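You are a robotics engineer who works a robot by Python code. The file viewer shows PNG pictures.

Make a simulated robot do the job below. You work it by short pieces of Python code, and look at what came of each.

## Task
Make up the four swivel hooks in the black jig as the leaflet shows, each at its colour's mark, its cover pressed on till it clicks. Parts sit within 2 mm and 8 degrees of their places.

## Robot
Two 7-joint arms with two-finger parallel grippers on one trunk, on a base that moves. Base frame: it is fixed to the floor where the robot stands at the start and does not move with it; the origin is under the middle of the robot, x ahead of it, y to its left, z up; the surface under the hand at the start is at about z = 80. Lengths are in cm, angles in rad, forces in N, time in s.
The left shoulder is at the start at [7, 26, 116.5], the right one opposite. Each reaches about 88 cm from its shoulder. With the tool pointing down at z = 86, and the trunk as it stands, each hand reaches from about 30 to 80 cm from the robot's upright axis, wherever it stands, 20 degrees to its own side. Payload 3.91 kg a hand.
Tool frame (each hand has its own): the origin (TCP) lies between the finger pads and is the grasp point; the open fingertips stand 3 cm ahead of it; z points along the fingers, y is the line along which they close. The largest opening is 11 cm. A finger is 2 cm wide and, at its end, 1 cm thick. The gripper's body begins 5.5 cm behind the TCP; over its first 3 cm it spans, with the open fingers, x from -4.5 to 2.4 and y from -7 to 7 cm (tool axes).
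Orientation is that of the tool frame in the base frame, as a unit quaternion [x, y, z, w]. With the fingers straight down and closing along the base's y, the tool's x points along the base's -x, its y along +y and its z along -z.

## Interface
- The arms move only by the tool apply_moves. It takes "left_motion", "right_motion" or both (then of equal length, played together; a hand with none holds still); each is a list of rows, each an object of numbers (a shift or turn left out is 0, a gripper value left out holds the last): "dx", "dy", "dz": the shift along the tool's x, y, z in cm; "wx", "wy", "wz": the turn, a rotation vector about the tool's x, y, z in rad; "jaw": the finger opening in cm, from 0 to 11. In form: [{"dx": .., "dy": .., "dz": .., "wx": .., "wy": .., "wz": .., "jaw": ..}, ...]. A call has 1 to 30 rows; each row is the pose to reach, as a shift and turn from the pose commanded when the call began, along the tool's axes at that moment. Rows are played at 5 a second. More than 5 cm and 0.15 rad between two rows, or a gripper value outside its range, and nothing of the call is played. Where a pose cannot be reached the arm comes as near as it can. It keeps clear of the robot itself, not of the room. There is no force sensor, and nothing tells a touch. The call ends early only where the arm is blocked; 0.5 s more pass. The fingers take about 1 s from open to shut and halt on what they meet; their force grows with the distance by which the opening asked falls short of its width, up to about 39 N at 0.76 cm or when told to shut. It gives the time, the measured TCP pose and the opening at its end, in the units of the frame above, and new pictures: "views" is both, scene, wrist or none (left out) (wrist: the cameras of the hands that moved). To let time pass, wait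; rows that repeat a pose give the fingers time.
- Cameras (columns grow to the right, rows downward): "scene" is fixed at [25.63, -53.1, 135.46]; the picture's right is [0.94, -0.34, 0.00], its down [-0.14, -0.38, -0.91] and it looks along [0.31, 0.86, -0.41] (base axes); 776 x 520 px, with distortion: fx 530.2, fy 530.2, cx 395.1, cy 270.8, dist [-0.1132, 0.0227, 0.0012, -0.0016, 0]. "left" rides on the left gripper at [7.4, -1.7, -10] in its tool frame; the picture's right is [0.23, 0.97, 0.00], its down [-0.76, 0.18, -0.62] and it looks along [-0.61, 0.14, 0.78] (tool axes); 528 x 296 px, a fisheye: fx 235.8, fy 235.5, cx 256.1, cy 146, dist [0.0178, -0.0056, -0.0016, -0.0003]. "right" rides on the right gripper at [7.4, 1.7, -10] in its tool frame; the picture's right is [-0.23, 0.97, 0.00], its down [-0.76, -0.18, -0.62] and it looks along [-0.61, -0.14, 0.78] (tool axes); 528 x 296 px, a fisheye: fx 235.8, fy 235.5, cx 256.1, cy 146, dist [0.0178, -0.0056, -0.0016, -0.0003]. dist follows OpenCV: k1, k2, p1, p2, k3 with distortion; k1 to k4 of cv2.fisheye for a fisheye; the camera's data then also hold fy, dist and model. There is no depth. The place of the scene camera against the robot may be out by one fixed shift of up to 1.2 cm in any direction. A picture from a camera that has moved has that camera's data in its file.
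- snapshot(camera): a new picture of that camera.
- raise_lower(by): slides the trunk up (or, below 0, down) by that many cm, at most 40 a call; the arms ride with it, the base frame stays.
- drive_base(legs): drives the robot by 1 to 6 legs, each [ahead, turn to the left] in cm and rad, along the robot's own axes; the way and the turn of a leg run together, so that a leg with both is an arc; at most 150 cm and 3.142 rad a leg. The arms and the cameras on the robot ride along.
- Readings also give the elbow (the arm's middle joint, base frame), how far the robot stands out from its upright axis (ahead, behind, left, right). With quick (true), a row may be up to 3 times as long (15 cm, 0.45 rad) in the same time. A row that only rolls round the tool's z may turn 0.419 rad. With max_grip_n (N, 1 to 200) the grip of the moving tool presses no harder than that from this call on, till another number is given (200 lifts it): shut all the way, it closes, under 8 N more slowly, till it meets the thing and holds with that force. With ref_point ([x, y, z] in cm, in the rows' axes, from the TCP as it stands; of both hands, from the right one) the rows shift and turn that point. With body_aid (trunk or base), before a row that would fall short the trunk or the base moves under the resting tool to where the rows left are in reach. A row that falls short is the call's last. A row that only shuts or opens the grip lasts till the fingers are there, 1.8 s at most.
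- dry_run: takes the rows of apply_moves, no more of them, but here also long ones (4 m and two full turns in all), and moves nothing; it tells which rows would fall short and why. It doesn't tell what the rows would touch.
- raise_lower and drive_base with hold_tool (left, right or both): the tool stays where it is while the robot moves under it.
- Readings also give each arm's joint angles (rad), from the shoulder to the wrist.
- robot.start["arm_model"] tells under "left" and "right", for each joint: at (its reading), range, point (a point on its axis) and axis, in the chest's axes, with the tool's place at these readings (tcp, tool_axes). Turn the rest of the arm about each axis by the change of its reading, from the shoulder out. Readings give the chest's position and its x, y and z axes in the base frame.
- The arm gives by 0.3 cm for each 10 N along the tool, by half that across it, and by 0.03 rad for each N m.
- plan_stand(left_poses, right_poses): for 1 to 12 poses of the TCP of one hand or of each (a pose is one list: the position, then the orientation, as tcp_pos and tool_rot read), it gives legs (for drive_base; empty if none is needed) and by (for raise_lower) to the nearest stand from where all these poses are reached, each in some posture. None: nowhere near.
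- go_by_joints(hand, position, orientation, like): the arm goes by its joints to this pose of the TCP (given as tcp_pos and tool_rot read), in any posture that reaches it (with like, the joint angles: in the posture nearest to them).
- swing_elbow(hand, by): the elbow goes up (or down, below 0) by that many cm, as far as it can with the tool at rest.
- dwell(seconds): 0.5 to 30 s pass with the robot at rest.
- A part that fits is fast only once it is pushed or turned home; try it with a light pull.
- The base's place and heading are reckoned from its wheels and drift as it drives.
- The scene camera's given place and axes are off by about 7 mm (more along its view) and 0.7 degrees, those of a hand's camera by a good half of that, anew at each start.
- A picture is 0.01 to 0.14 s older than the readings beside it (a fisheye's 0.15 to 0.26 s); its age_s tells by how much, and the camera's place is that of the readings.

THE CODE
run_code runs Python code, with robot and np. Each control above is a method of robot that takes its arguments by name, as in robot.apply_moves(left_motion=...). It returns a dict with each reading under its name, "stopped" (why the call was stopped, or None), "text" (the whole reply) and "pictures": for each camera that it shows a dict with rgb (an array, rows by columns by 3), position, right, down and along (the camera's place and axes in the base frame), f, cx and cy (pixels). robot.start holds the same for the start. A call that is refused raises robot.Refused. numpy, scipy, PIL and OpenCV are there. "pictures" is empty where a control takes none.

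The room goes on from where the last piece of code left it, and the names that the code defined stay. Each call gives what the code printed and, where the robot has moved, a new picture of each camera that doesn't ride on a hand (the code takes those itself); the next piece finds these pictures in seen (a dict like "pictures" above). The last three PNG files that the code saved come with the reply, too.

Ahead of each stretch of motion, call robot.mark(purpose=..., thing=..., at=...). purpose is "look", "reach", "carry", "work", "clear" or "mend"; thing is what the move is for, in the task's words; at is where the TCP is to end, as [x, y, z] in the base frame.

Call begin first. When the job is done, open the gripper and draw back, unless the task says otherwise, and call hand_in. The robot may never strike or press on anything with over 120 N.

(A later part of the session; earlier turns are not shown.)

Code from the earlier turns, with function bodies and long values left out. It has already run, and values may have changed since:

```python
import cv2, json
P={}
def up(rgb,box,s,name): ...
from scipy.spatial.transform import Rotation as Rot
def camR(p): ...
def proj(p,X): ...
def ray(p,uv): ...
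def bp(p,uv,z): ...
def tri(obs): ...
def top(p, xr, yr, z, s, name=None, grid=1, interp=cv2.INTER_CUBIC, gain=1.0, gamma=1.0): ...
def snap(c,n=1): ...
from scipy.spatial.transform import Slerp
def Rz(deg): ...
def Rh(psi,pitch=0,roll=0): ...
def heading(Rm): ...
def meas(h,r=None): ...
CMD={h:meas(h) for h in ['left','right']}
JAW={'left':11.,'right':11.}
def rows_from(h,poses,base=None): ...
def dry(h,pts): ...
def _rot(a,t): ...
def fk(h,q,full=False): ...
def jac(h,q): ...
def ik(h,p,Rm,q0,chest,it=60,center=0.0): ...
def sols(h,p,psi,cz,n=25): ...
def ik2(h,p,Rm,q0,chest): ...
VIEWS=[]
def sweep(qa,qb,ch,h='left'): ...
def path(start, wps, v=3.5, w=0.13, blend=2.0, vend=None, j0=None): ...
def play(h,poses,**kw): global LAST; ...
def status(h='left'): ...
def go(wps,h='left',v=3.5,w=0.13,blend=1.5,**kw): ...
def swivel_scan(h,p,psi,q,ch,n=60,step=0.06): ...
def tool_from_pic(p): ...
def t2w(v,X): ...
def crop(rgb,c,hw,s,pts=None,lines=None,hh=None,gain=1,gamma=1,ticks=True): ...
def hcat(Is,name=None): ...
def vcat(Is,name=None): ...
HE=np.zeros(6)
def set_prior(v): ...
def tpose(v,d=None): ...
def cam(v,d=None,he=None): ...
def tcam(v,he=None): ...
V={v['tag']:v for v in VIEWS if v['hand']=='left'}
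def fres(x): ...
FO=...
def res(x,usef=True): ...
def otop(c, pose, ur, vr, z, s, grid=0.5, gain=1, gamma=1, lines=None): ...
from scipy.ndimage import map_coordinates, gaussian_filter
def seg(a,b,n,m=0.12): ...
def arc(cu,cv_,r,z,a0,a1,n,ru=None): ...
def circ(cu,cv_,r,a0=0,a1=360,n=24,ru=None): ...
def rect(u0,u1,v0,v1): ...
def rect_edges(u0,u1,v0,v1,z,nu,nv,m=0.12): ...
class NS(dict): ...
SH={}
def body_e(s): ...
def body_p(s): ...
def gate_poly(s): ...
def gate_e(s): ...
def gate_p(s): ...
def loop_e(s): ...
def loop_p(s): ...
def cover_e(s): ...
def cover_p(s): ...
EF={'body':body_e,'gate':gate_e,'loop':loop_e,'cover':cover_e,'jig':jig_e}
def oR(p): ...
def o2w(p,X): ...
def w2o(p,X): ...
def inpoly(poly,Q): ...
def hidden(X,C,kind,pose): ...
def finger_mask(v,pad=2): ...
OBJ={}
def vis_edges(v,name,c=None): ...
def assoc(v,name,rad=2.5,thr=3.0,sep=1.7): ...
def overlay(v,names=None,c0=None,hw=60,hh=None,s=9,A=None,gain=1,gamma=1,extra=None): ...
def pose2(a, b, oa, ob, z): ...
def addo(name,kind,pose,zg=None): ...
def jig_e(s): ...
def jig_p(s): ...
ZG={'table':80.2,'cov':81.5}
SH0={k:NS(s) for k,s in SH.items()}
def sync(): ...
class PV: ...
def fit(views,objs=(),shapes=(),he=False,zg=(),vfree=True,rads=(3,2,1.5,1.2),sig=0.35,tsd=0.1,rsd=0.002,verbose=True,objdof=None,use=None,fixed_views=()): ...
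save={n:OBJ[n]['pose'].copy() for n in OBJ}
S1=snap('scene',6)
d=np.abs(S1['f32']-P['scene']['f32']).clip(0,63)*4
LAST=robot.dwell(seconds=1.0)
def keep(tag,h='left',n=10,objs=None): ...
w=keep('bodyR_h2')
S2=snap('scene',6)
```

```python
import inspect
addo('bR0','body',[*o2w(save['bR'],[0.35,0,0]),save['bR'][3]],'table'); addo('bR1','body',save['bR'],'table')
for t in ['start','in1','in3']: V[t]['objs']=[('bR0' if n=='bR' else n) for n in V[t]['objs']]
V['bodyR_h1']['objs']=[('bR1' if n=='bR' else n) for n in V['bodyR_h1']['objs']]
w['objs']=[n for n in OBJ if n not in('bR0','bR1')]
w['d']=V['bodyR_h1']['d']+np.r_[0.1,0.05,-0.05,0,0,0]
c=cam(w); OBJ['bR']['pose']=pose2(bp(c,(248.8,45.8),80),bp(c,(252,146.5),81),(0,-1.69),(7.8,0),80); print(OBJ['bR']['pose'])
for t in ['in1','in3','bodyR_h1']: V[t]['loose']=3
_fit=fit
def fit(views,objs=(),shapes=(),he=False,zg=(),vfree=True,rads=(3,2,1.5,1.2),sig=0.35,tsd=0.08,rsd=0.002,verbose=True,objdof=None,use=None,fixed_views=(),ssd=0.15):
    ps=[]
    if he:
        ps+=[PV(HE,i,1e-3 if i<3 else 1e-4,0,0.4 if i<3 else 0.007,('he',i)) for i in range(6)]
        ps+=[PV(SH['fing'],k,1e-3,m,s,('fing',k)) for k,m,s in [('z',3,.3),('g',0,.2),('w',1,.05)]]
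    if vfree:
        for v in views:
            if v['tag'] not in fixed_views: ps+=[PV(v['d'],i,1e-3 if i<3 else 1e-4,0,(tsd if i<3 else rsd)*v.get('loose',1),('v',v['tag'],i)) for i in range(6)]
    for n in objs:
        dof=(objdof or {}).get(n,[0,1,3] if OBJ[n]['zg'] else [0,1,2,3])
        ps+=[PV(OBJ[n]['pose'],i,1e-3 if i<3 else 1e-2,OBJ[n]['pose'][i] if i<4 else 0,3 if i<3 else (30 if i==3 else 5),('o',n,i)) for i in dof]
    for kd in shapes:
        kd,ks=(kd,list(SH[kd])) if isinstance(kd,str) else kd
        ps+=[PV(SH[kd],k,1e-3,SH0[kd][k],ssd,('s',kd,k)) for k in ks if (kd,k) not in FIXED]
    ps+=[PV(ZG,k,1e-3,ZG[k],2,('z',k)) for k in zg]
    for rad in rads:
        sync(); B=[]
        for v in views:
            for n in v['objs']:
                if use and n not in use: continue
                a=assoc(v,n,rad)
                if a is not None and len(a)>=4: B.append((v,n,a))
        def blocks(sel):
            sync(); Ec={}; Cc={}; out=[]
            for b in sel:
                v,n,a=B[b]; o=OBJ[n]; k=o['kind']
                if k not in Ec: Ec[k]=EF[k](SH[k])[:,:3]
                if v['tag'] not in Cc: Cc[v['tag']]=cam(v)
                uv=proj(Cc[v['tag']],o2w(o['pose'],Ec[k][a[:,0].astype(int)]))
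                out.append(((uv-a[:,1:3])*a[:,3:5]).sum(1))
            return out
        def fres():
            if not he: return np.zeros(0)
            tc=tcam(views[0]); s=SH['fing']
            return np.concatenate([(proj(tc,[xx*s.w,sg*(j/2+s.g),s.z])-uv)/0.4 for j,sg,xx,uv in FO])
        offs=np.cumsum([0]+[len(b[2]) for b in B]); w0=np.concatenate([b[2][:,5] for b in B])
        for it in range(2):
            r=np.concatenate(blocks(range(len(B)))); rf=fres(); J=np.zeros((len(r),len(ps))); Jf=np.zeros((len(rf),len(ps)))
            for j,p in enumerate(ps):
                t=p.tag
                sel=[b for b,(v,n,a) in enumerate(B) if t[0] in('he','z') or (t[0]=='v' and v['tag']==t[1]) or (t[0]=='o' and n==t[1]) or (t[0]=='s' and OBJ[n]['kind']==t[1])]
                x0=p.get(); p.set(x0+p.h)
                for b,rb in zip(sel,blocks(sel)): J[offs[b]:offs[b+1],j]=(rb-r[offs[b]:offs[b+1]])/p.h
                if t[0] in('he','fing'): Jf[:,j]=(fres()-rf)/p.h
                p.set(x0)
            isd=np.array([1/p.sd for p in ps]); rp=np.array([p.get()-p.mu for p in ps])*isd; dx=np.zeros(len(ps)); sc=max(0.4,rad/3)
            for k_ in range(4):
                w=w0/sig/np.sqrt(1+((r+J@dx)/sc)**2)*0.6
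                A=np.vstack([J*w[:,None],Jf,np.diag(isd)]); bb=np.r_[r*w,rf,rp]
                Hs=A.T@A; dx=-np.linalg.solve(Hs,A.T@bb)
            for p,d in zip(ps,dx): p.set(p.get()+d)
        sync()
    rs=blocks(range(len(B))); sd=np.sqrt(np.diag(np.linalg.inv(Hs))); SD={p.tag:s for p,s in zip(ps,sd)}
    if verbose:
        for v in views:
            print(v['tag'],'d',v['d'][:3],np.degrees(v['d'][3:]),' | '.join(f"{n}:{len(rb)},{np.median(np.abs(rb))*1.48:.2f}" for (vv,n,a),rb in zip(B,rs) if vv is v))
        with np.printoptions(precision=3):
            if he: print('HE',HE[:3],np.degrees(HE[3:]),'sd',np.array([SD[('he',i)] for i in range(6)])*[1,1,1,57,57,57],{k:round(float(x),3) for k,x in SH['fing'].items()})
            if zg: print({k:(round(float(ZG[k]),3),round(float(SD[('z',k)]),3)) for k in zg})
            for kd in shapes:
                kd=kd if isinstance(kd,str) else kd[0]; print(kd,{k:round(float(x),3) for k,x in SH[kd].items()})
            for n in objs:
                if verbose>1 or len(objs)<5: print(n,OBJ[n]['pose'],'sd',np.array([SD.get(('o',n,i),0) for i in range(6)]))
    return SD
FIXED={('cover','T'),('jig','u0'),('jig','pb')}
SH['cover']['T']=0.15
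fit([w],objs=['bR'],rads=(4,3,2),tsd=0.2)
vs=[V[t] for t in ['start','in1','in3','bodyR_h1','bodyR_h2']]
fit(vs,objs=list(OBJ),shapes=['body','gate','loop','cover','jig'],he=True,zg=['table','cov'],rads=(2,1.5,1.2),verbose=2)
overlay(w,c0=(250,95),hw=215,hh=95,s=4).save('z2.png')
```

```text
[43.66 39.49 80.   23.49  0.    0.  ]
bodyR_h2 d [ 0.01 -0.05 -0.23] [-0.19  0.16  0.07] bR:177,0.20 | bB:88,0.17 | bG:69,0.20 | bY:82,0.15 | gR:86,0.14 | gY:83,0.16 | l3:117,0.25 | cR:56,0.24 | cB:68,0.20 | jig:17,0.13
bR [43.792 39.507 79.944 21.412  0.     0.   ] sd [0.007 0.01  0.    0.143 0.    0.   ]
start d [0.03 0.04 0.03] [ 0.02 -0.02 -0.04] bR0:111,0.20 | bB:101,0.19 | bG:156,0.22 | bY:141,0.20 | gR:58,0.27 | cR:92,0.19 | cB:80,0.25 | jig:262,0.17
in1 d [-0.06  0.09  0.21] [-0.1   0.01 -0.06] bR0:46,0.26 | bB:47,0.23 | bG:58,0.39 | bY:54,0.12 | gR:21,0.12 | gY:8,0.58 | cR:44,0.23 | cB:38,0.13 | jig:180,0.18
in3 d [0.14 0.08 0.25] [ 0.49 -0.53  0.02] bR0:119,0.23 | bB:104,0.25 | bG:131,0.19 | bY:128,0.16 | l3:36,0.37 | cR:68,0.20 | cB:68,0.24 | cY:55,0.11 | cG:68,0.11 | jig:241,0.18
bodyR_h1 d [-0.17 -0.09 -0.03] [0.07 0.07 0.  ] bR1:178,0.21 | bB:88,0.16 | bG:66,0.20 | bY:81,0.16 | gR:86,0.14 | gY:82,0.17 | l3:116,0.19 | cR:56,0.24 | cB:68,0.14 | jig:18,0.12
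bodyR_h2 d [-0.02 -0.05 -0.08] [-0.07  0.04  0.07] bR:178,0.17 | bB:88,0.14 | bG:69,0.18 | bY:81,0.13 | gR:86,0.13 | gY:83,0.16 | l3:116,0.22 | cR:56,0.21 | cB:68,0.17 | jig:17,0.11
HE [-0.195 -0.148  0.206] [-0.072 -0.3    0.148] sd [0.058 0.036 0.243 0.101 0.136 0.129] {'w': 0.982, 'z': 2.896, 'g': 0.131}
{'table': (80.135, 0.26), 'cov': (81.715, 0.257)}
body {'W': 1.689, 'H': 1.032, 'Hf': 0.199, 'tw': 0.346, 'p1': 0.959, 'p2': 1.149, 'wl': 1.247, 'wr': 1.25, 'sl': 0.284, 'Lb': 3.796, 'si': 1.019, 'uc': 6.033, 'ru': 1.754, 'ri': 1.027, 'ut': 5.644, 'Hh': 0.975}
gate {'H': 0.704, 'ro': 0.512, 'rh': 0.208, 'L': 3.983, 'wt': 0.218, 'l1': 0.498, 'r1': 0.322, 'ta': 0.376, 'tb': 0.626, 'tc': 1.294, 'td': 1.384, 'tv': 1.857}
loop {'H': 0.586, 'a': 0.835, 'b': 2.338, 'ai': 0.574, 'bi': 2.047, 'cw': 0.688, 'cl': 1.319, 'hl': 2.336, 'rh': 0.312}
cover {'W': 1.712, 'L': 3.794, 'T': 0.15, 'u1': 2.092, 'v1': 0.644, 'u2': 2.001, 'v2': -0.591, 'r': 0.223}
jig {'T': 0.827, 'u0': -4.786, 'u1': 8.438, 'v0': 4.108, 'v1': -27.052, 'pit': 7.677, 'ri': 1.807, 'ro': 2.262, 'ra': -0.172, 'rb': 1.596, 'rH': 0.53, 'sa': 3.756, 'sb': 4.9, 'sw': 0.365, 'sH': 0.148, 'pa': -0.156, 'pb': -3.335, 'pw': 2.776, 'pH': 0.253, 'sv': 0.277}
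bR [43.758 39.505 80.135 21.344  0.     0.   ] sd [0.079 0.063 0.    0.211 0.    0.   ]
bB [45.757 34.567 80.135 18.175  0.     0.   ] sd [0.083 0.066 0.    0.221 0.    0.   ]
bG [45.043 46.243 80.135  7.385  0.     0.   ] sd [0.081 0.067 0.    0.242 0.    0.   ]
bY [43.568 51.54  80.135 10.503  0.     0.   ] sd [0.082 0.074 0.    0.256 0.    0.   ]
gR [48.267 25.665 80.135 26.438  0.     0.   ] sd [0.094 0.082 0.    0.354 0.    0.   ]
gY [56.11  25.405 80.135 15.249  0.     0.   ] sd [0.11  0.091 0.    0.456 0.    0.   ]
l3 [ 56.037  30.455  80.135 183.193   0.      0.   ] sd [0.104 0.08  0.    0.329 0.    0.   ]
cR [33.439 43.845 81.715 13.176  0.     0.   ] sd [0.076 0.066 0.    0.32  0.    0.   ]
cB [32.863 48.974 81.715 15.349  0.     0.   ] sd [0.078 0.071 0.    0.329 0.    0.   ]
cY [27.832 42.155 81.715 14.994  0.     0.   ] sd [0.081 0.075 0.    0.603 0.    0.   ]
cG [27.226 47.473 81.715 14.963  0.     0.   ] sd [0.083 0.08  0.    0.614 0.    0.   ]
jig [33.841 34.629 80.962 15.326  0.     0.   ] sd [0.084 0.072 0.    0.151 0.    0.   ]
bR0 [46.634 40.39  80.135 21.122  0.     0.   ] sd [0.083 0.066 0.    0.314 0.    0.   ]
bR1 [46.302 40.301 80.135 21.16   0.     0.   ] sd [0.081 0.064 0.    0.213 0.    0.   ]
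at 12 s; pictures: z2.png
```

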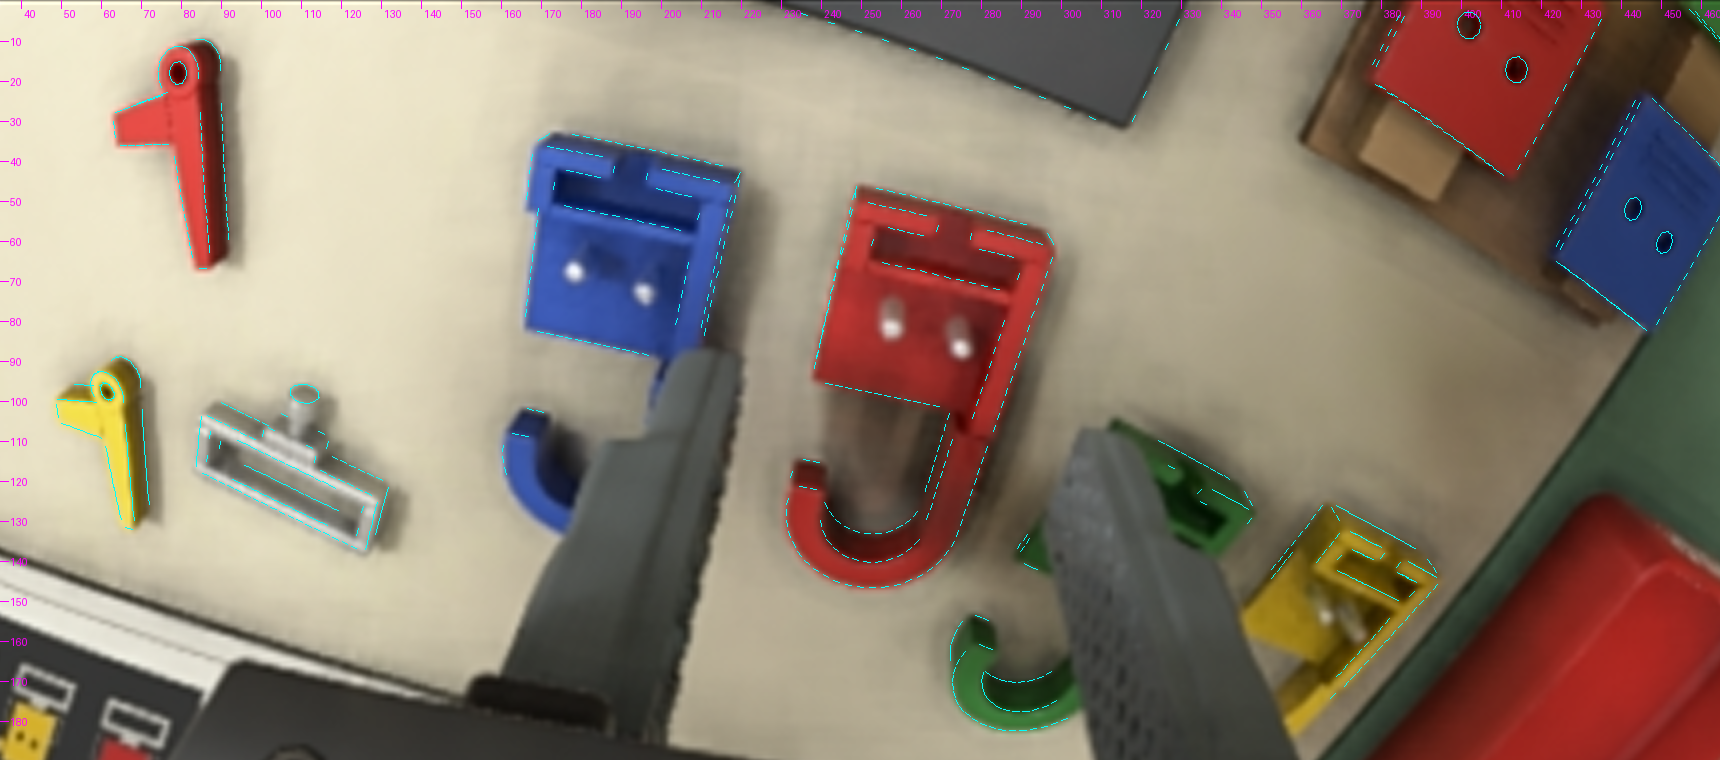

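```python
def path(start,wps,v=3.5,w=0.13,blend=2.0,j0=None):
    ps=[np.array(start[0],float)]+[np.array(a[0],float) for a in wps]
    Rs=[start[1]]+[Rh(a[1]) if np.isscalar(a[1]) else a[1] for a in wps]
    js=[j0]
    for a in wps: js.append(a[2] if len(a)>2 and a[2] is not None else js[-1])
    vs=[(a[3] if len(a)>3 else v) for a in wps]; dur=[]
    for i in range(len(wps)):
        ang=np.linalg.norm(Rot.from_matrix(Rs[i].T@Rs[i+1]).as_rotvec())
        dur.append(max(np.linalg.norm(ps[i+1]-ps[i])/vs[i],ang/w,0.3))
    T=np.r_[0,np.cumsum(dur)]; sl=Slerp(T,Rot.from_matrix(np.array(Rs)))
    n=int(np.ceil(T[-1]+blend-1e-6)); k=n/(T[-1]+blend); out=[]
    for i in range(1,n+1):
        t=i/k; ts=np.clip(t-np.linspace(0,blend,15),0,T[-1])
        p=np.array([np.interp(ts,T,np.array(ps)[:,c]).mean() for c in range(3)])
        sgi=min(len(wps),int(np.searchsorted(T,max(ts.min(),1e-6),side='left'))) if i<n else len(wps)
        out.append((p,sl(ts).mean().as_matrix(),js[max(sgi,1)]))
    return out
def relock(v):
    t,Rm=tpose(v); c,Rc=CMD['left']
    print('relock',t-c,np.degrees(Rot.from_matrix(Rm@Rc.T).as_rotvec())); CMD['left']=(t.copy(),Rm.copy())
def settle():
    global LAST
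    LAST=robot.dwell(seconds=0.5)
def ZTIP(): return SH['fing'].z
relock(w)
pb_=OBJ['bR']['pose']; G=o2w(pb_,[0.65,0,0.45+ZTIP()]); print(G)
robot.mark(purpose='reach',thing='red hook body',at=G.tolist())
go([(G+[0,0,1.3],pb_[3],4.4,1.5),(G,pb_[3],None,0.7)]); settle()
w=keep('bodyR_g',objs=['bR','bB','bG','bY','gR','gY','l3','cR','cB','jig'])
fit([w],rads=(4,3,2,1.2),tsd=0.15)
print(tpose(w)[0]-CMD['left'][0],w2o(pb_,tpose(w)[0]))
overlay(w,c0=(250,95),hw=215,hh=95,s=4).save('z2.png')
```

```text
relock [ 0.06 -0.02  0.02] [0.08 0.2  0.03]
[44.36 39.74 83.48]
t 13.7 tcp [44.34 39.88 83.46] head 21.20 meas-cmd [-0.02  0.14 -0.02] rot [ 0.06 -0.34 -0.14] jaw 4.44 q [ 0.75  0.8  -1.33  1.32 -1.03 -0.42  2.27] chest [0.08, 0.05, 141.88]
bodyR_g d [ 0.09  0.01 -0.07] [-0.06  0.09 -0.02] bR:169,0.24 | bB:59,0.15 | bG:9,0.08 | bY:62,0.14 | gR:82,0.14 | gY:38,0.17 | l3:36,0.16 | cR:56,0.22 | cB:56,0.19 | jig:52,0.09
[ 0.03  0.06 -0.06] [0.7  0.04 3.28]
at 14 s; pictures: scene, z2.png
```

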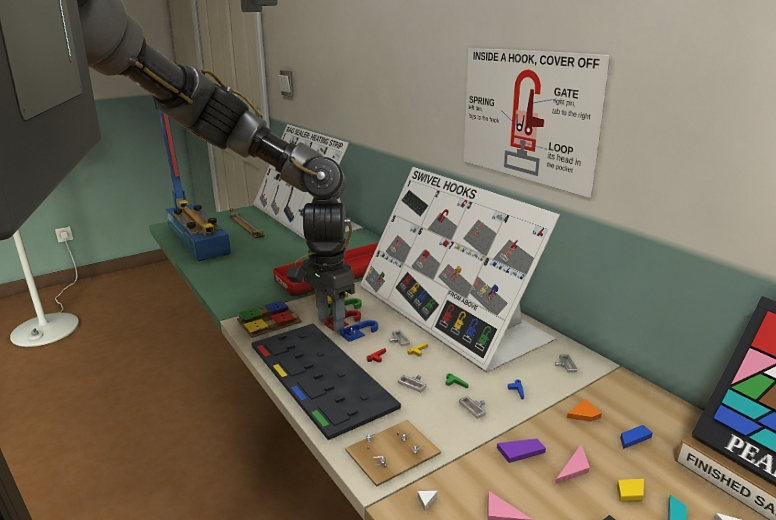

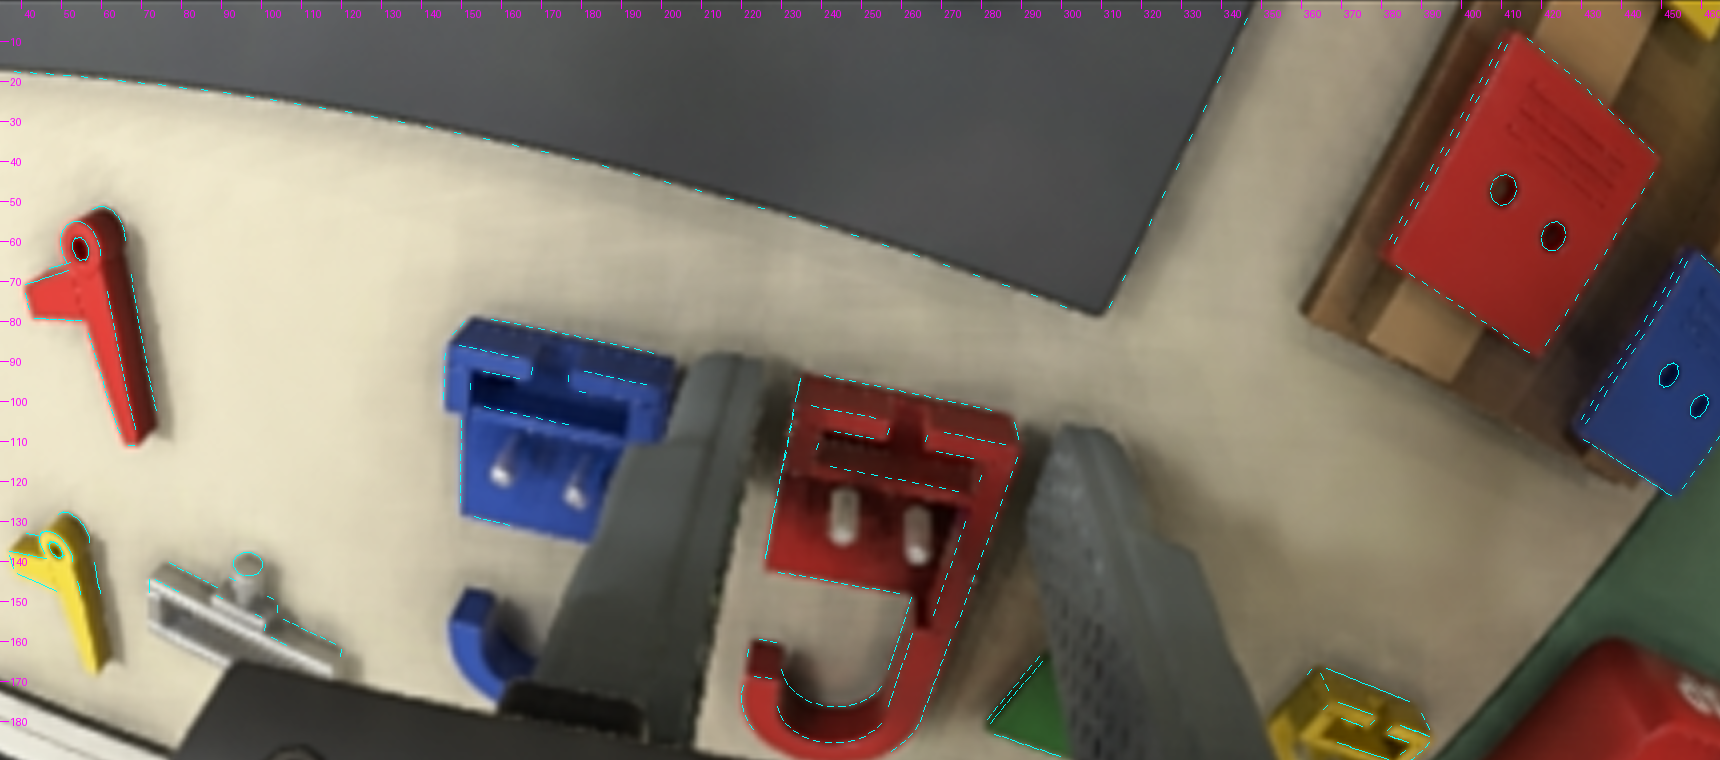

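```python
def grip(jaw,force=None,h='left'):
    global LAST
    kw={} if force is None else {'max_grip_n':force}
    LAST=robot.apply_moves(**{h+'_motion':[{'jaw':float(jaw)}]},**kw); JAW[h]=jaw
    if LAST['stopped']: print('STOPPED',LAST['stopped'])
    status(h)
grip(0,16); settle()
addo('bR2','body',OBJ['bR']['pose'],'table'); V['bodyR_g']['objs'][0]='bR2'; V['bodyR_h2']['objs']=[('bR2' if n=='bR' else n) for n in V['bodyR_h2']['objs']]
w=keep('bodyR_c',objs=['bR','bB','bG','bY','gR','gY','l3','cR','cB','jig'])
fit([w],objs=['bR'],rads=(3,2,1.2),tsd=0.15)
print(w['jaw'],tpose(w)[0]-CMD['left'][0],w2o(OBJ['bR']['pose'],tpose(w)[0]))
s=SH['fing']; tips=[[xx*s.w,sg*(w['jaw']/2+s.g),s.z] for xx in[1,-1] for sg in[1,-1]]
overlay(w,c0=(255,135),hw=65,hh=60,s=9,extra=proj(tcam(w),tips)).save('z2.png')
```

```text
t 15.6 tcp [44.39 39.93 83.5 ] head 21.20 meas-cmd [0.03 0.19 0.02] rot [-0.07 -0.25 -0.14] jaw 3.35 q [ 0.75  0.8  -1.33  1.32 -1.03 -0.42  2.27] chest [0.08, 0.06, 141.88]
bodyR_c d [ 0.02  0.   -0.04] [-0.08  0.12 -0.03] bR:127,0.35 | bB:83,0.15 | bY:74,0.14 | gR:84,0.14 | gY:38,0.19 | l3:39,0.13 | cR:56,0.23 | cB:56,0.19 | jig:51,0.11
bR [43.801 39.636 80.135 20.79   0.     0.   ] sd [0.01  0.019 0.    0.245 0.    0.   ]
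3.35 [ 0.08  0.12 -0.02] [ 0.68 -0.02  3.32]
at 16 s; pictures: scene, z2.png
```

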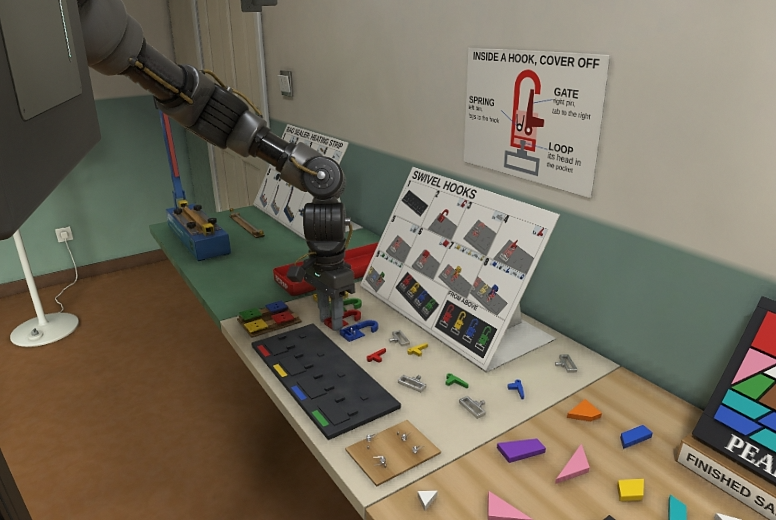

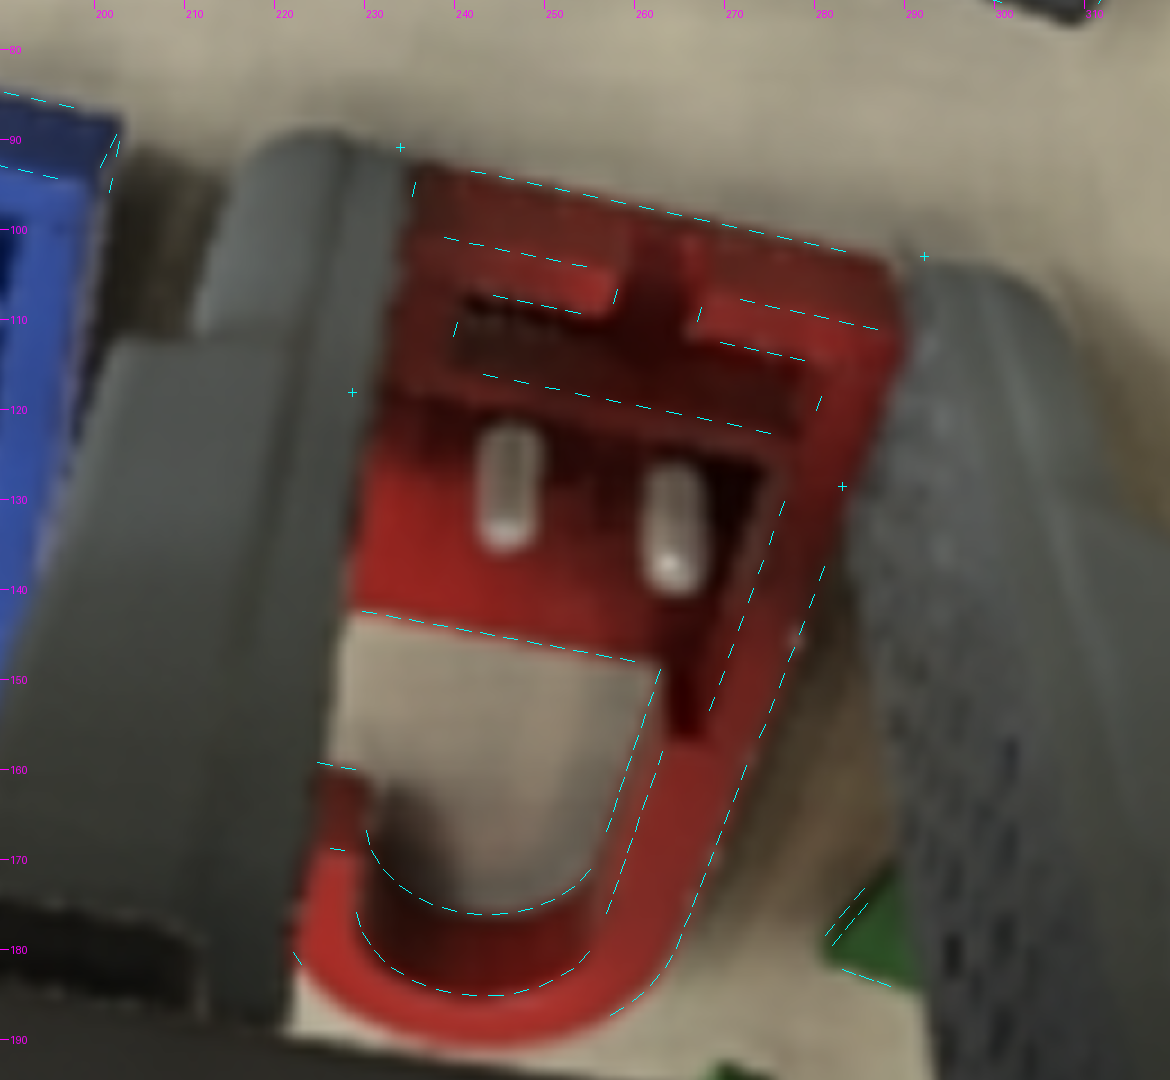

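```python
def T_of(t,Rm): T=np.eye(4); T[:3,:3]=Rm; T[:3,3]=t; return T
def T_obj(p): return T_of(p[:3],oR(p))
def pose_of(T):
    e=Rot.from_matrix(T[:3,:3]).as_euler('xyz',degrees=True); return np.array([*T[:3,3],e[2],e[0],e[1]])
def inhand(v,n): return np.linalg.inv(T_of(*tpose(v)))@T_obj(OBJ[n]['pose'])
def tool_for(pose,Trel,dz=0):
    T=T_obj(np.asarray(pose,float))@np.linalg.inv(Trel); return T[:3,3]+[0,0,dz],T[:3,:3]
def nest(k):
    pj=OBJ['jig']['pose']; s=SH['jig']; return np.array([*o2w(pj,[s.pa+0.1,-k*s.pit,0]),pj[3],0,0])
def carried(v,n,Trel): OBJ[n]['pose']=pose_of(T_of(*tpose(v))@Trel); OBJ[n]['zg']=None
TR=inhand(w,'bR'); print(TR)
addo('bR3','body',OBJ['bR']['pose'],'table'); w['objs'][0]='bR3'
relock(w)
t1,R1=tool_for(nest(0),TR,1.0); c0,Rc0=CMD['left']
robot.mark(purpose='carry',thing='red hook body',at=tool_for(nest(0),TR)[0].tolist())
go([(c0+[0,0,2.3],Rc0,None,1.5),(t1+[0,0,0.8],R1,None,2.8),(t1,R1,None,0.8)]); settle()
w=keep('bodyR_p1',objs=['jig','bB','bG','bY','cR','cB','cY','cG','gR']); w['occ']=['bR']; carried(w,'bR',TR)
fit([w],rads=(4,3,2,1.2),tsd=0.15); carried(w,'bR',TR); print(OBJ['bR']['pose'])
w['objs'].append('bR'); w['occ']=[]
fit([w],objs=['bR'],objdof={'bR':[0,1,3]},rads=(2,1.2),tsd=0.15)
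print(tpose(w)[0]-CMD['left'][0],'in nest',w2o(nest(0),OBJ['bR']['pose'][:3]),OBJ['bR']['pose'][3]-nest(0)[3])
overlay(w,c0=(250,95),hw=230,hh=95,s=4,gamma=0.7).save('z2.png')
```

```text
[[-1.   -0.01 -0.    0.69]
 [-0.01  1.   -0.    0.04]
 [ 0.   -0.   -1.    3.32]
 [ 0.    0.    0.    1.  ]]
relock [ 0.08  0.12 -0.02] [-0.1  -0.14 -0.11]
t 18.3 tcp [34.32 34.86 85.36] head 15.98 meas-cmd [-0.13  0.09  0.08] rot [0.01 0.   0.21] jaw 3.35 q [ 0.64  0.9  -1.36  1.76 -1.06 -0.63  2.48] chest [0.1, 0.05, 141.85]
bodyR_p1 d [-0.01 -0.1  -0.04] [ 0.01 -0.02 -0.05] jig:240,0.35 | cR:24,0.19 | cB:44,0.22 | cY:66,0.19 | cG:47,0.18
[33.67 34.56 81.92 15.53 -0.02 -0.02]
bodyR_p1 d [-0.01 -0.09 -0.04] [-0.    0.02 -0.04] jig:241,0.33 | cR:24,0.15 | cB:44,0.24 | cY:67,0.17 | cG:47,0.20 | bR:129,0.58
bR [33.678 34.568 81.924 15.385 -0.024 -0.023] sd [0.011 0.019 0.    0.23  0.    0.   ]
[-0.12 -0.05 -0.04] in nest [-0.12 -0.02  0.96] 0.058786579345337486
at 19 s; pictures: scene, z2.png
```

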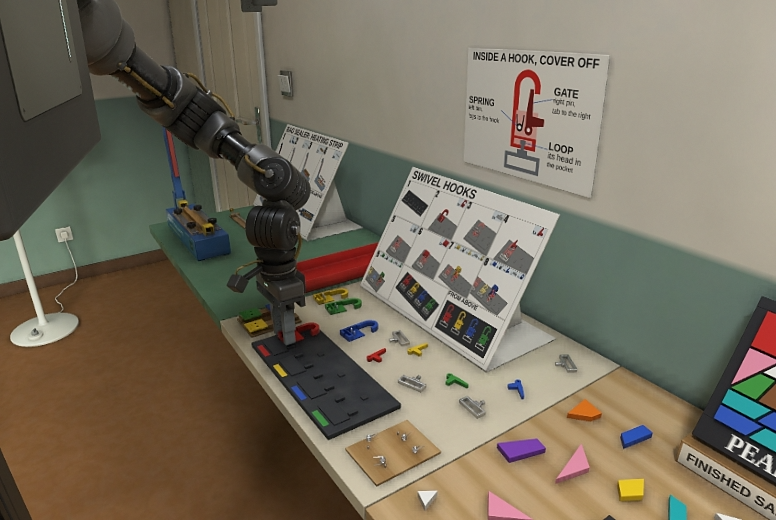

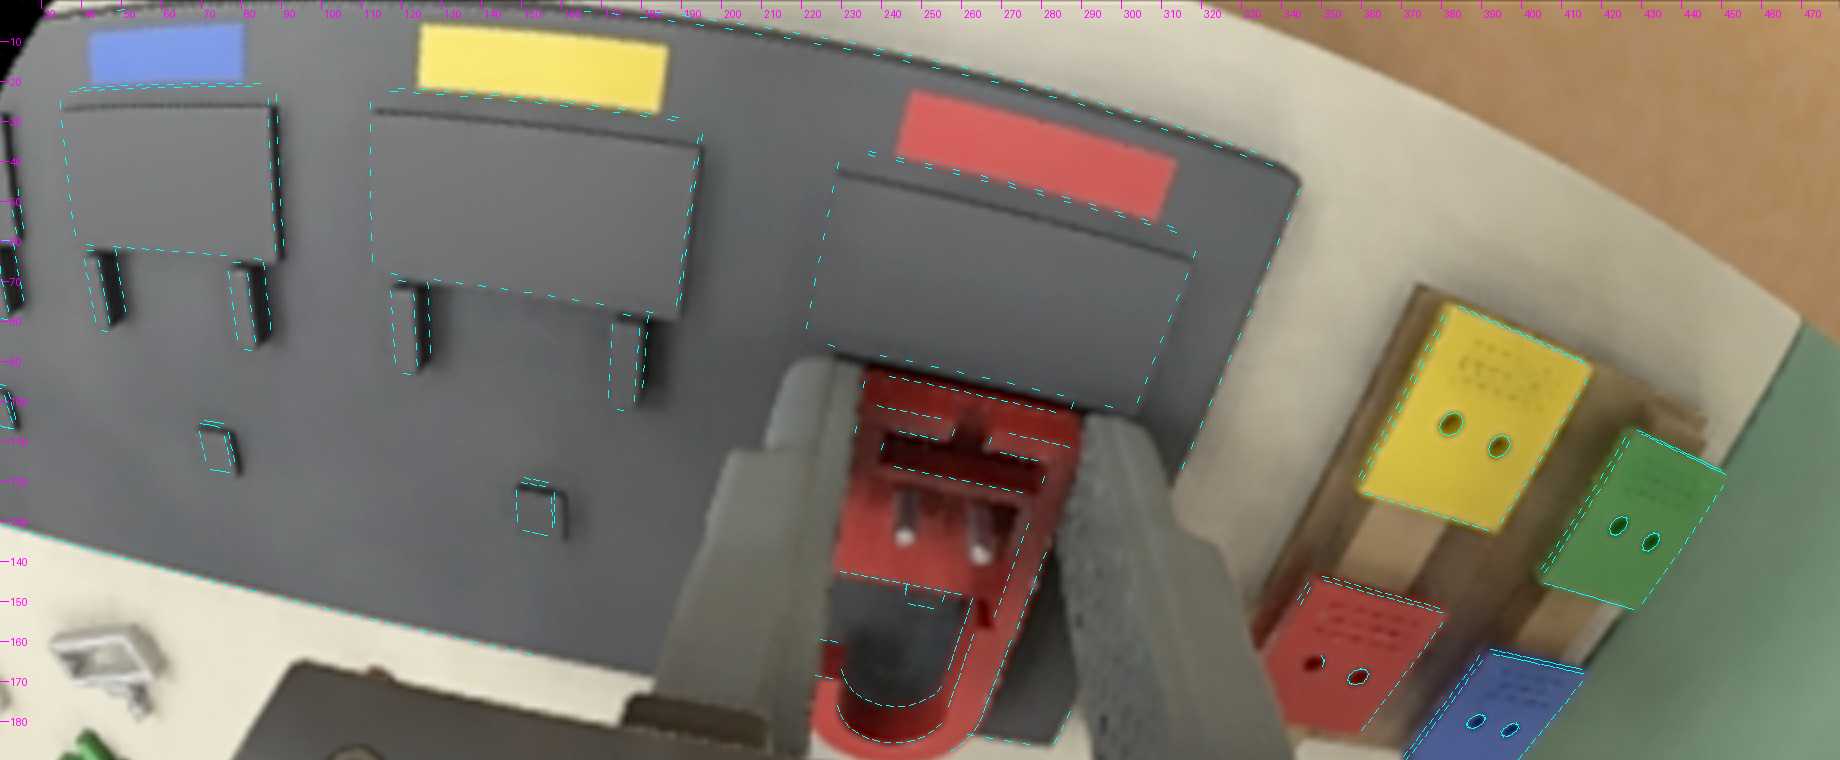

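```python
c=cam(w); pj=OBJ['jig']['pose']
print(w2o(pj,bp(c,[(247,22),(313.5,40),(309,55),(243.5,38),(123,6),(186,11),(184,27.5),(122.5,21.5)],pj[2])))
print(w2o(pj,bp(c,[(229,43),(317,65.5),(112,27.5),(194,37)],pj[2]+.22)))
SH['jig'].update(pb=-2.95,sa=3.85,sw=0.5,sv=0.4,sH=0.2,ma=-4.35,mb=-3.35,mw=2.0,ra=-0.05,u0=-4.85)
def jig_e(s):
    E=rect_edges(s.u0,s.u1,s.v1,s.v0,0,30,70,.02)+rect_edges(s.u0,s.u1,s.v1,s.v0,-s.T,30,70,.02)
    for k in range(4):
        o=-k*s.pit
        for z in [0,s.rH]: E+=rect_edges(s.ra,s.rb,o+s.ri,o+s.ro,z,5,1,.15)+rect_edges(s.ra,s.rb,o-s.ro,o-s.ri,z,5,1,.15)
        for z in [0,s.sH]: E+=rect_edges(s.sa,s.sb,o+s.sv-s.sw,o+s.sv+s.sw,z,3,3,.25)
        for z in [0,s.pH]: E+=rect_edges(s.pb,s.pa,o-s.pw,o+s.pw,z,8,12,.08)
        E+=rect_edges(s.ma,s.mb,o-s.mw,o+s.mw,0.01,4,14,.12)
    return np.vstack(E)
EF['jig']=jig_e
m=w2o(pj,bp(c,[(247,22),(313.5,40),(309,55),(243.5,38)],pj[2])); SH['jig'].update(ma=m[:2,0].mean(),mb=m[2:,0].mean(),mw=np.abs(m[:,1]).mean())
SH0['jig']=NS(SH['jig']); FIXED={('cover','T')}
w['objs'].remove('bR'); w['occ']=['bR']
vs=[V[t] for t in ['start','in3','bodyR_h2','bodyR_g','bodyR_p1']]
stat=['bB','bG','bY','gR','gY','l3','cR','cB','cY','cG','jig','bR0','bR2']
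fit(vs,objs=stat,shapes=['body','gate','loop','cover','jig'],he=True,zg=['table','cov'],rads=(2.5,2,1.5,1.2),verbose=2)
TR=inhand(V['bodyR_c'],'bR3'); carried(w,'bR',TR); w['objs'].append('bR'); w['occ']=[]
fit([w],objs=['bR'],objdof={'bR':[0,1,2,3,4,5]},rads=(3,2,1.5,1.2),vfree=False,use=['bR'])
print(tpose(w)[0]-CMD['left'][0],'in nest',w2o(nest(0),OBJ['bR']['pose'][:3]),OBJ['bR']['pose'][3]-nest(0)[3])
overlay(w,c0=(215,115),hw=105,hh=80,s=7,gamma=0.7).save('z2.png')
```

```text
[[-4.38 -2.01  0.  ]
 [-4.36  2.07  0.  ]
 [-3.36  2.11  0.  ]
 [-3.38 -2.    0.  ]
 [-4.38 -9.85  0.  ]
 [-4.4  -5.65  0.  ]
 [-3.38 -5.63  0.  ]
 [-3.36 -9.83  0.  ]]
[[ -2.95  -2.76   0.22]
 [ -2.91   2.76   0.22]
 [ -2.97 -10.49   0.22]
 [ -2.94  -4.89   0.22]]
start d [0.02 0.02 0.02] [ 0.04 -0.01 -0.06] bR0:112,0.19 | bB:101,0.19 | bG:156,0.20 | bY:141,0.19 | gR:58,0.27 | cR:92,0.21 | cB:80,0.26 | jig:266,0.17
in3 d [0.12 0.11 0.27] [ 0.51 -0.54  0.05] bR0:119,0.24 | bB:104,0.25 | bG:130,0.19 | bY:127,0.16 | l3:35,0.33 | cR:68,0.15 | cB:68,0.23 | cY:55,0.10 | cG:67,0.13 | jig:234,0.21
bodyR_h2 d [-0.07 -0.03 -0.03] [-0.03  0.02  0.06] bR2:178,0.17 | bB:88,0.14 | bG:68,0.17 | bY:81,0.14 | gR:86,0.12 | gY:84,0.15 | l3:116,0.20 | cR:56,0.20 | cB:68,0.17 | jig:17,0.15
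bodyR_g d [ 0.05  0.04 -0.02] [-0.04  0.06 -0.02] bR2:169,0.24 | bB:59,0.13 | bG:9,0.07 | bY:62,0.14 | gR:82,0.15 | gY:38,0.17 | l3:36,0.15 | cR:56,0.16 | cB:56,0.15 | jig:52,0.09
bodyR_p1 d [-0.01 -0.04 -0.  ] [-0.   -0.04  0.02] jig:382,0.16 | cR:24,0.15 | cB:44,0.22 | cY:64,0.14 | cG:45,0.15
HE [-0.199 -0.156  0.215] [-0.117 -0.303  0.162] sd [0.054 0.031 0.242 0.076 0.106 0.123] {'w': 0.981, 'z': 2.893, 'g': 0.128}
{'table': (80.233, 0.251), 'cov': (81.792, 0.249)}
body {'W': 1.684, 'H': 1.025, 'Hf': 0.191, 'tw': 0.348, 'p1': 0.957, 'p2': 1.15, 'wl': 1.238, 'wr': 1.248, 'sl': 0.282, 'Lb': 3.788, 'si': 1.016, 'uc': 6.021, 'ru': 1.739, 'ri': 1.023, 'ut': 5.621, 'Hh': 0.972}
gate {'H': 0.698, 'ro': 0.509, 'rh': 0.203, 'L': 3.972, 'wt': 0.215, 'l1': 0.494, 'r1': 0.322, 'ta': 0.372, 'tb': 0.618, 'tc': 1.289, 'td': 1.368, 'tv': 1.844}
loop {'H': 0.593, 'a': 0.827, 'b': 2.327, 'ai': 0.572, 'bi': 2.043, 'cw': 0.674, 'cl': 1.308, 'hl': 2.325, 'rh': 0.315}
cover {'W': 1.708, 'L': 3.787, 'T': 0.15, 'u1': 2.093, 'v1': 0.637, 'u2': 1.998, 'v2': -0.594, 'r': 0.222}
jig {'T': 0.845, 'u0': -4.827, 'u1': 8.428, 'v0': 4.069, 'v1': -26.918, 'pit': 7.638, 'ri': 1.792, 'ro': 2.265, 'ra': -0.002, 'rb': 1.496, 'rH': 0.561, 'sa': 3.871, 'sb': 4.873, 'sw': 0.46, 'sH': 0.256, 'pa': -0.131, 'pb': -3.011, 'pw': 2.742, 'pH': 0.382, 'sv': 0.385, 'ma': -4.339, 'mb': -3.32, 'mw': 2.025}
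bB [45.691 34.606 80.233 18.186  0.     0.   ] sd [0.067 0.051 0.    0.225 0.    0.   ]
bG [44.989 46.25  80.233  7.303  0.     0.   ] sd [0.067 0.057 0.    0.252 0.    0.   ]
bY [43.521 51.537 80.233 10.455  0.     0.   ] sd [0.069 0.064 0.    0.256 0.    0.   ]
gR [48.181 25.749 80.233 26.343  0.     0.   ] sd [0.078 0.065 0.    0.362 0.    0.   ]
gY [55.986 25.487 80.233 15.12   0.     0.   ] sd [0.094 0.075 0.    0.521 0.    0.   ]
l3 [ 55.914  30.513  80.233 183.151   0.      0.   ] sd [0.089 0.065 0.    0.377 0.    0.   ]
cR [33.421 43.853 81.792 13.449  0.     0.   ] sd [0.061 0.054 0.    0.29  0.    0.   ]
cB [32.84  48.983 81.792 15.383  0.     0.   ] sd [0.064 0.061 0.    0.323 0.    0.   ]
cY [27.827 42.162 81.792 15.134  0.     0.   ] sd [0.064 0.06  0.    0.403 0.    0.   ]
cG [27.226 47.47  81.792 15.131  0.     0.   ] sd [0.067 0.067 0.    0.52  0.    0.   ]
jig [33.787 34.677 81.078 15.278  0.     0.   ] sd [0.078 0.054 0.    0.134 0.    0.   ]
bR0 [46.571 40.407 80.233 21.142  0.     0.   ] sd [0.068 0.053 0.    0.309 0.    0.   ]
bR2 [43.701 39.523 80.233 21.284  0.     0.   ] sd [0.064 0.049 0.    0.173 0.    0.   ]
bodyR_p1 d [-0.01 -0.04 -0.  ] [-0.   -0.04  0.02] bR:124,0.31
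bR [33.478 34.476 82.349 15.426 -1.154  0.951] sd [0.043 0.036 0.084 0.241 0.631 0.389]
[-0.12 -0.   -0.  ] in nest [-0.32 -0.11  1.27] 0.14833545500404988
at 19 s; pictures: z2.png
```

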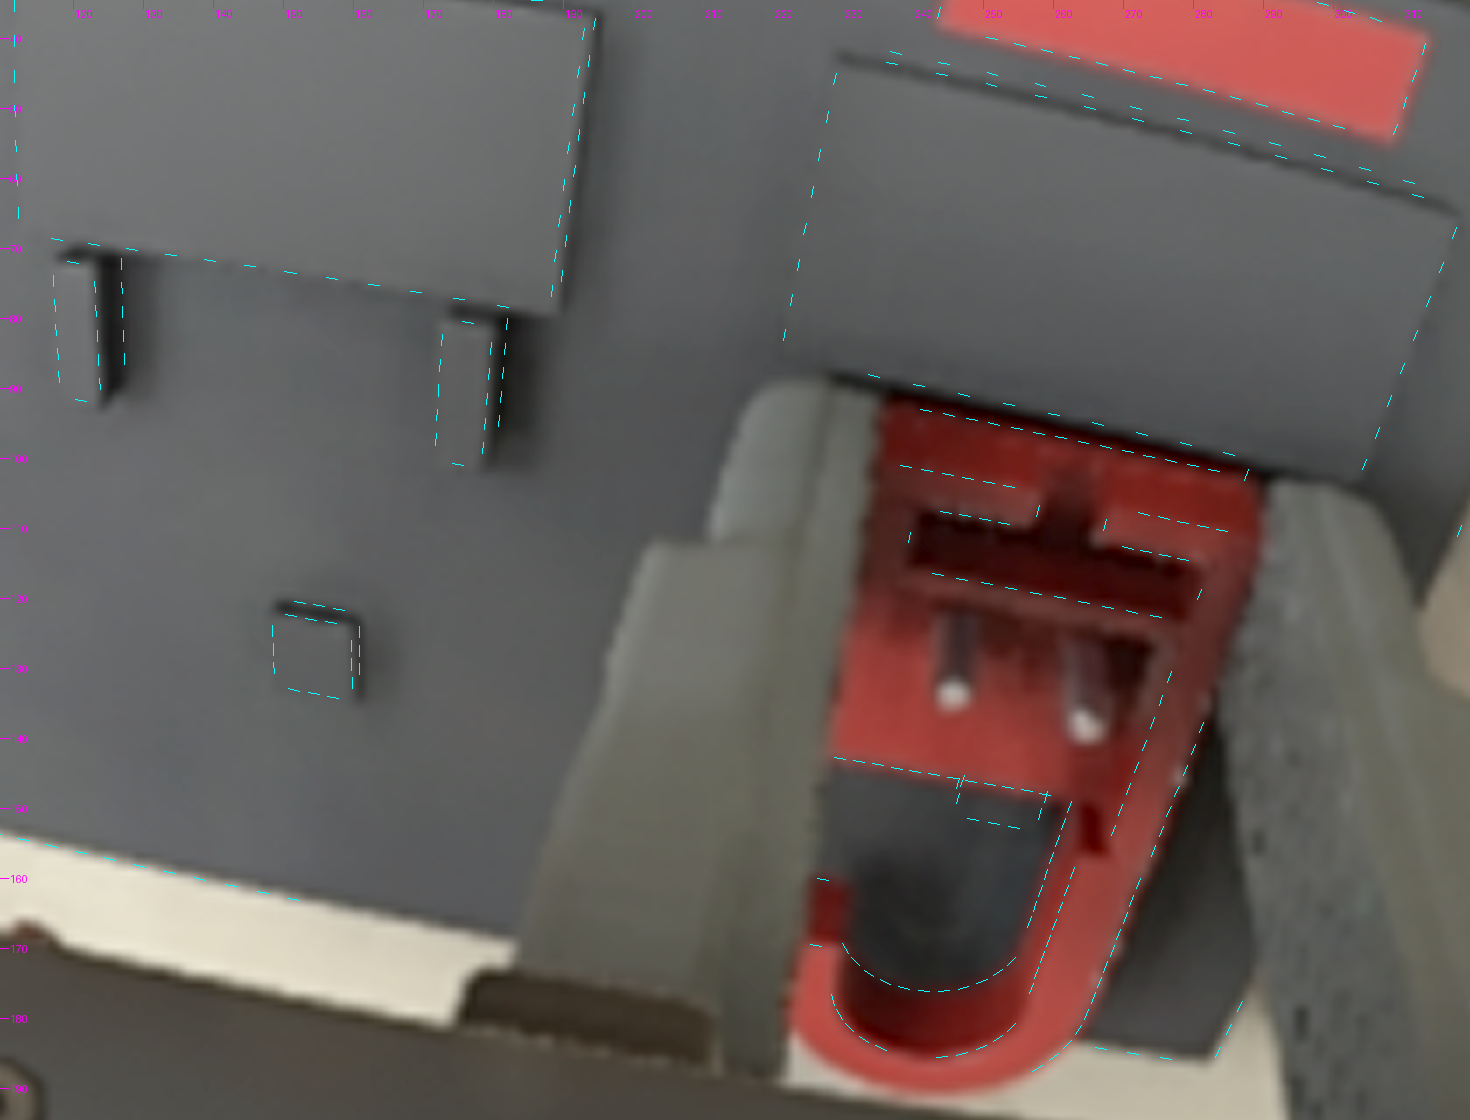

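```python
GAM=1.0
def assoc(v,name,rad=2.5,thr=3.0,sep=1.7):
    idx,uv,n,X=vis_edges(v,name)
    if not len(idx): return None
    uv,n=uv[idx],n[idx]
    D=uv[:,None]-uv[None]; dn=np.abs((D*n[:,None]).sum(-1)); dt=np.abs(D[...,0]*n[:,None,1]-D[...,1]*n[:,None,0]); par=np.abs(n@n.T)>0.9
    d3=np.linalg.norm(X[idx][:,None]-X[idx][None],axis=-1)
    nb=par&(dt<3.5)&(dn>0.45+0.25*dt*(d3<0.3))&(dn<6)
    near=np.where(nb,dn,9).min(1)
    if v.get('gam')!=GAM:
        v['g']=(255*(v.get('f32',v['rgb'].astype(np.float32))/255)**GAM).astype(np.float32); v['gam']=GAM
    st=np.arange(-rad-1,rad+1.01,0.2); tt=np.c_[n[:,1],-n[:,0]]
    Q=uv[:,None,None]+st[None,:,None,None]*n[:,None,None]+np.array([-.8,0,.8])[None,None,:,None]*tt[:,None,None]
    prof=cv2.remap(v['g'],Q[...,0].reshape(len(uv),-1).astype(np.float32),Q[...,1].reshape(len(uv),-1).astype(np.float32),cv2.INTER_LANCZOS4).reshape(len(uv),len(st),3,3).mean(2)
    G=np.linalg.norm(gaussian_filter(prof,(0,2.0,0),order=(0,1,0),mode='nearest'),axis=-1)/0.2
    pg=255*(np.clip(prof,0.01,None)/255)**(1/GAM)
    Gg=np.linalg.norm(gaussian_filter(pg,(0,2.0,0),order=(0,1,0),mode='nearest'),axis=-1)/0.2
    out=[]
    for i in range(len(uv)):
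        if near[i]<sep: continue
        g=G[i]; gg=Gg[i]; r=min(rad,max(0.9,near[i]/2)) if rad<2.6 else rad
        k=np.where((g[1:-1]>g[:-2])&(g[1:-1]>=g[2:])&(np.abs(st[1:-1])<=r)&(gg[1:-1]>thr))[0]+1
        if not len(k): continue
        k=k[np.argmax(gg[k]*np.exp(-st[k]**2/(2*rad**2)))]
        off=st[k]+0.2*0.5*(g[k-1]-g[k+1])/(g[k-1]-2*g[k]+g[k+1])
        out.append([idx[i],*(uv[i]+off*n[i]),*n[i],min(1,gg[k]/20)**0.7*(0.6 if near[i]<3 else 1)])
    return np.array(out) if out else None
import copy
def state(): return copy.deepcopy((SH,{n:o['pose'] for n,o in OBJ.items()},ZG,HE,{t:v.get('d') for t,v in V.items()}))
def restore(S):
    for k in S[0]: SH[k].update(S[0][k])
    for n,p in S[1].items(): OBJ[n]['pose'][:]=p
    ZG.update(S[2]); HE[:]=S[3]
    for t,d in S[4].items():
        if d is not None: V[t]['d'][:]=d
SH['jig'].update(pH=0.2,pb=-2.95,pa=-0.08); FIXED={('cover','T'),('jig','pH')}
carried(w,'bR',TR); S_=state()
for GAM in [1.0,1.6,2.2]:
    restore(S_); w['objs']=[n for n in w['objs'] if n!='bR']; w['occ']=['bR']; print('GAM',GAM)
    fit(vs,objs=stat,shapes=['body','gate','loop','cover','jig'],he=True,zg=['table','cov'],rads=(1.5,1.2),verbose=1)
    w['objs'].append('bR'); w['occ']=[]; vc=V['bodyR_c']
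    fit([vc],objs=['bR3'],rads=(1.5,1.2),verbose=0); TRg=inhand(vc,'bR3'); carried(w,'bR',TRg)
    fit([w],objs=['bR'],objdof={'bR':[0,1,2,3]},rads=(2,1.5,1.2),vfree=False,use=['bR'],verbose=0)
    print('   in hand at grasp',TRg[:3,3],'now',inhand(w,'bR')[:3,3])
```

```text
Traceback (most recent call last):
  File "code33", line 38, in <module>
    carried(w,'bR',TR); S_=state()
                           ~~~~~^^
  File "code33", line 30, in state
    def state(): return copy.deepcopy((SH,{n:o['pose'] for n,o in OBJ.items()},ZG,HE,{t:v.get('d') for t,v in V.items()}))
                        ~~~~~~~~~~~~~^^^^^^^^^^^^^^^^^^^^^^^^^^^^^^^^^^^^^^^^^^^^^^^^^^^^^^^^^^^^^^^^^^^^^^^^^^^^^^^^^^^^^
KeyError: '__deepcopy__'
at 19 s; pictures: none, as the robot has not moved
```

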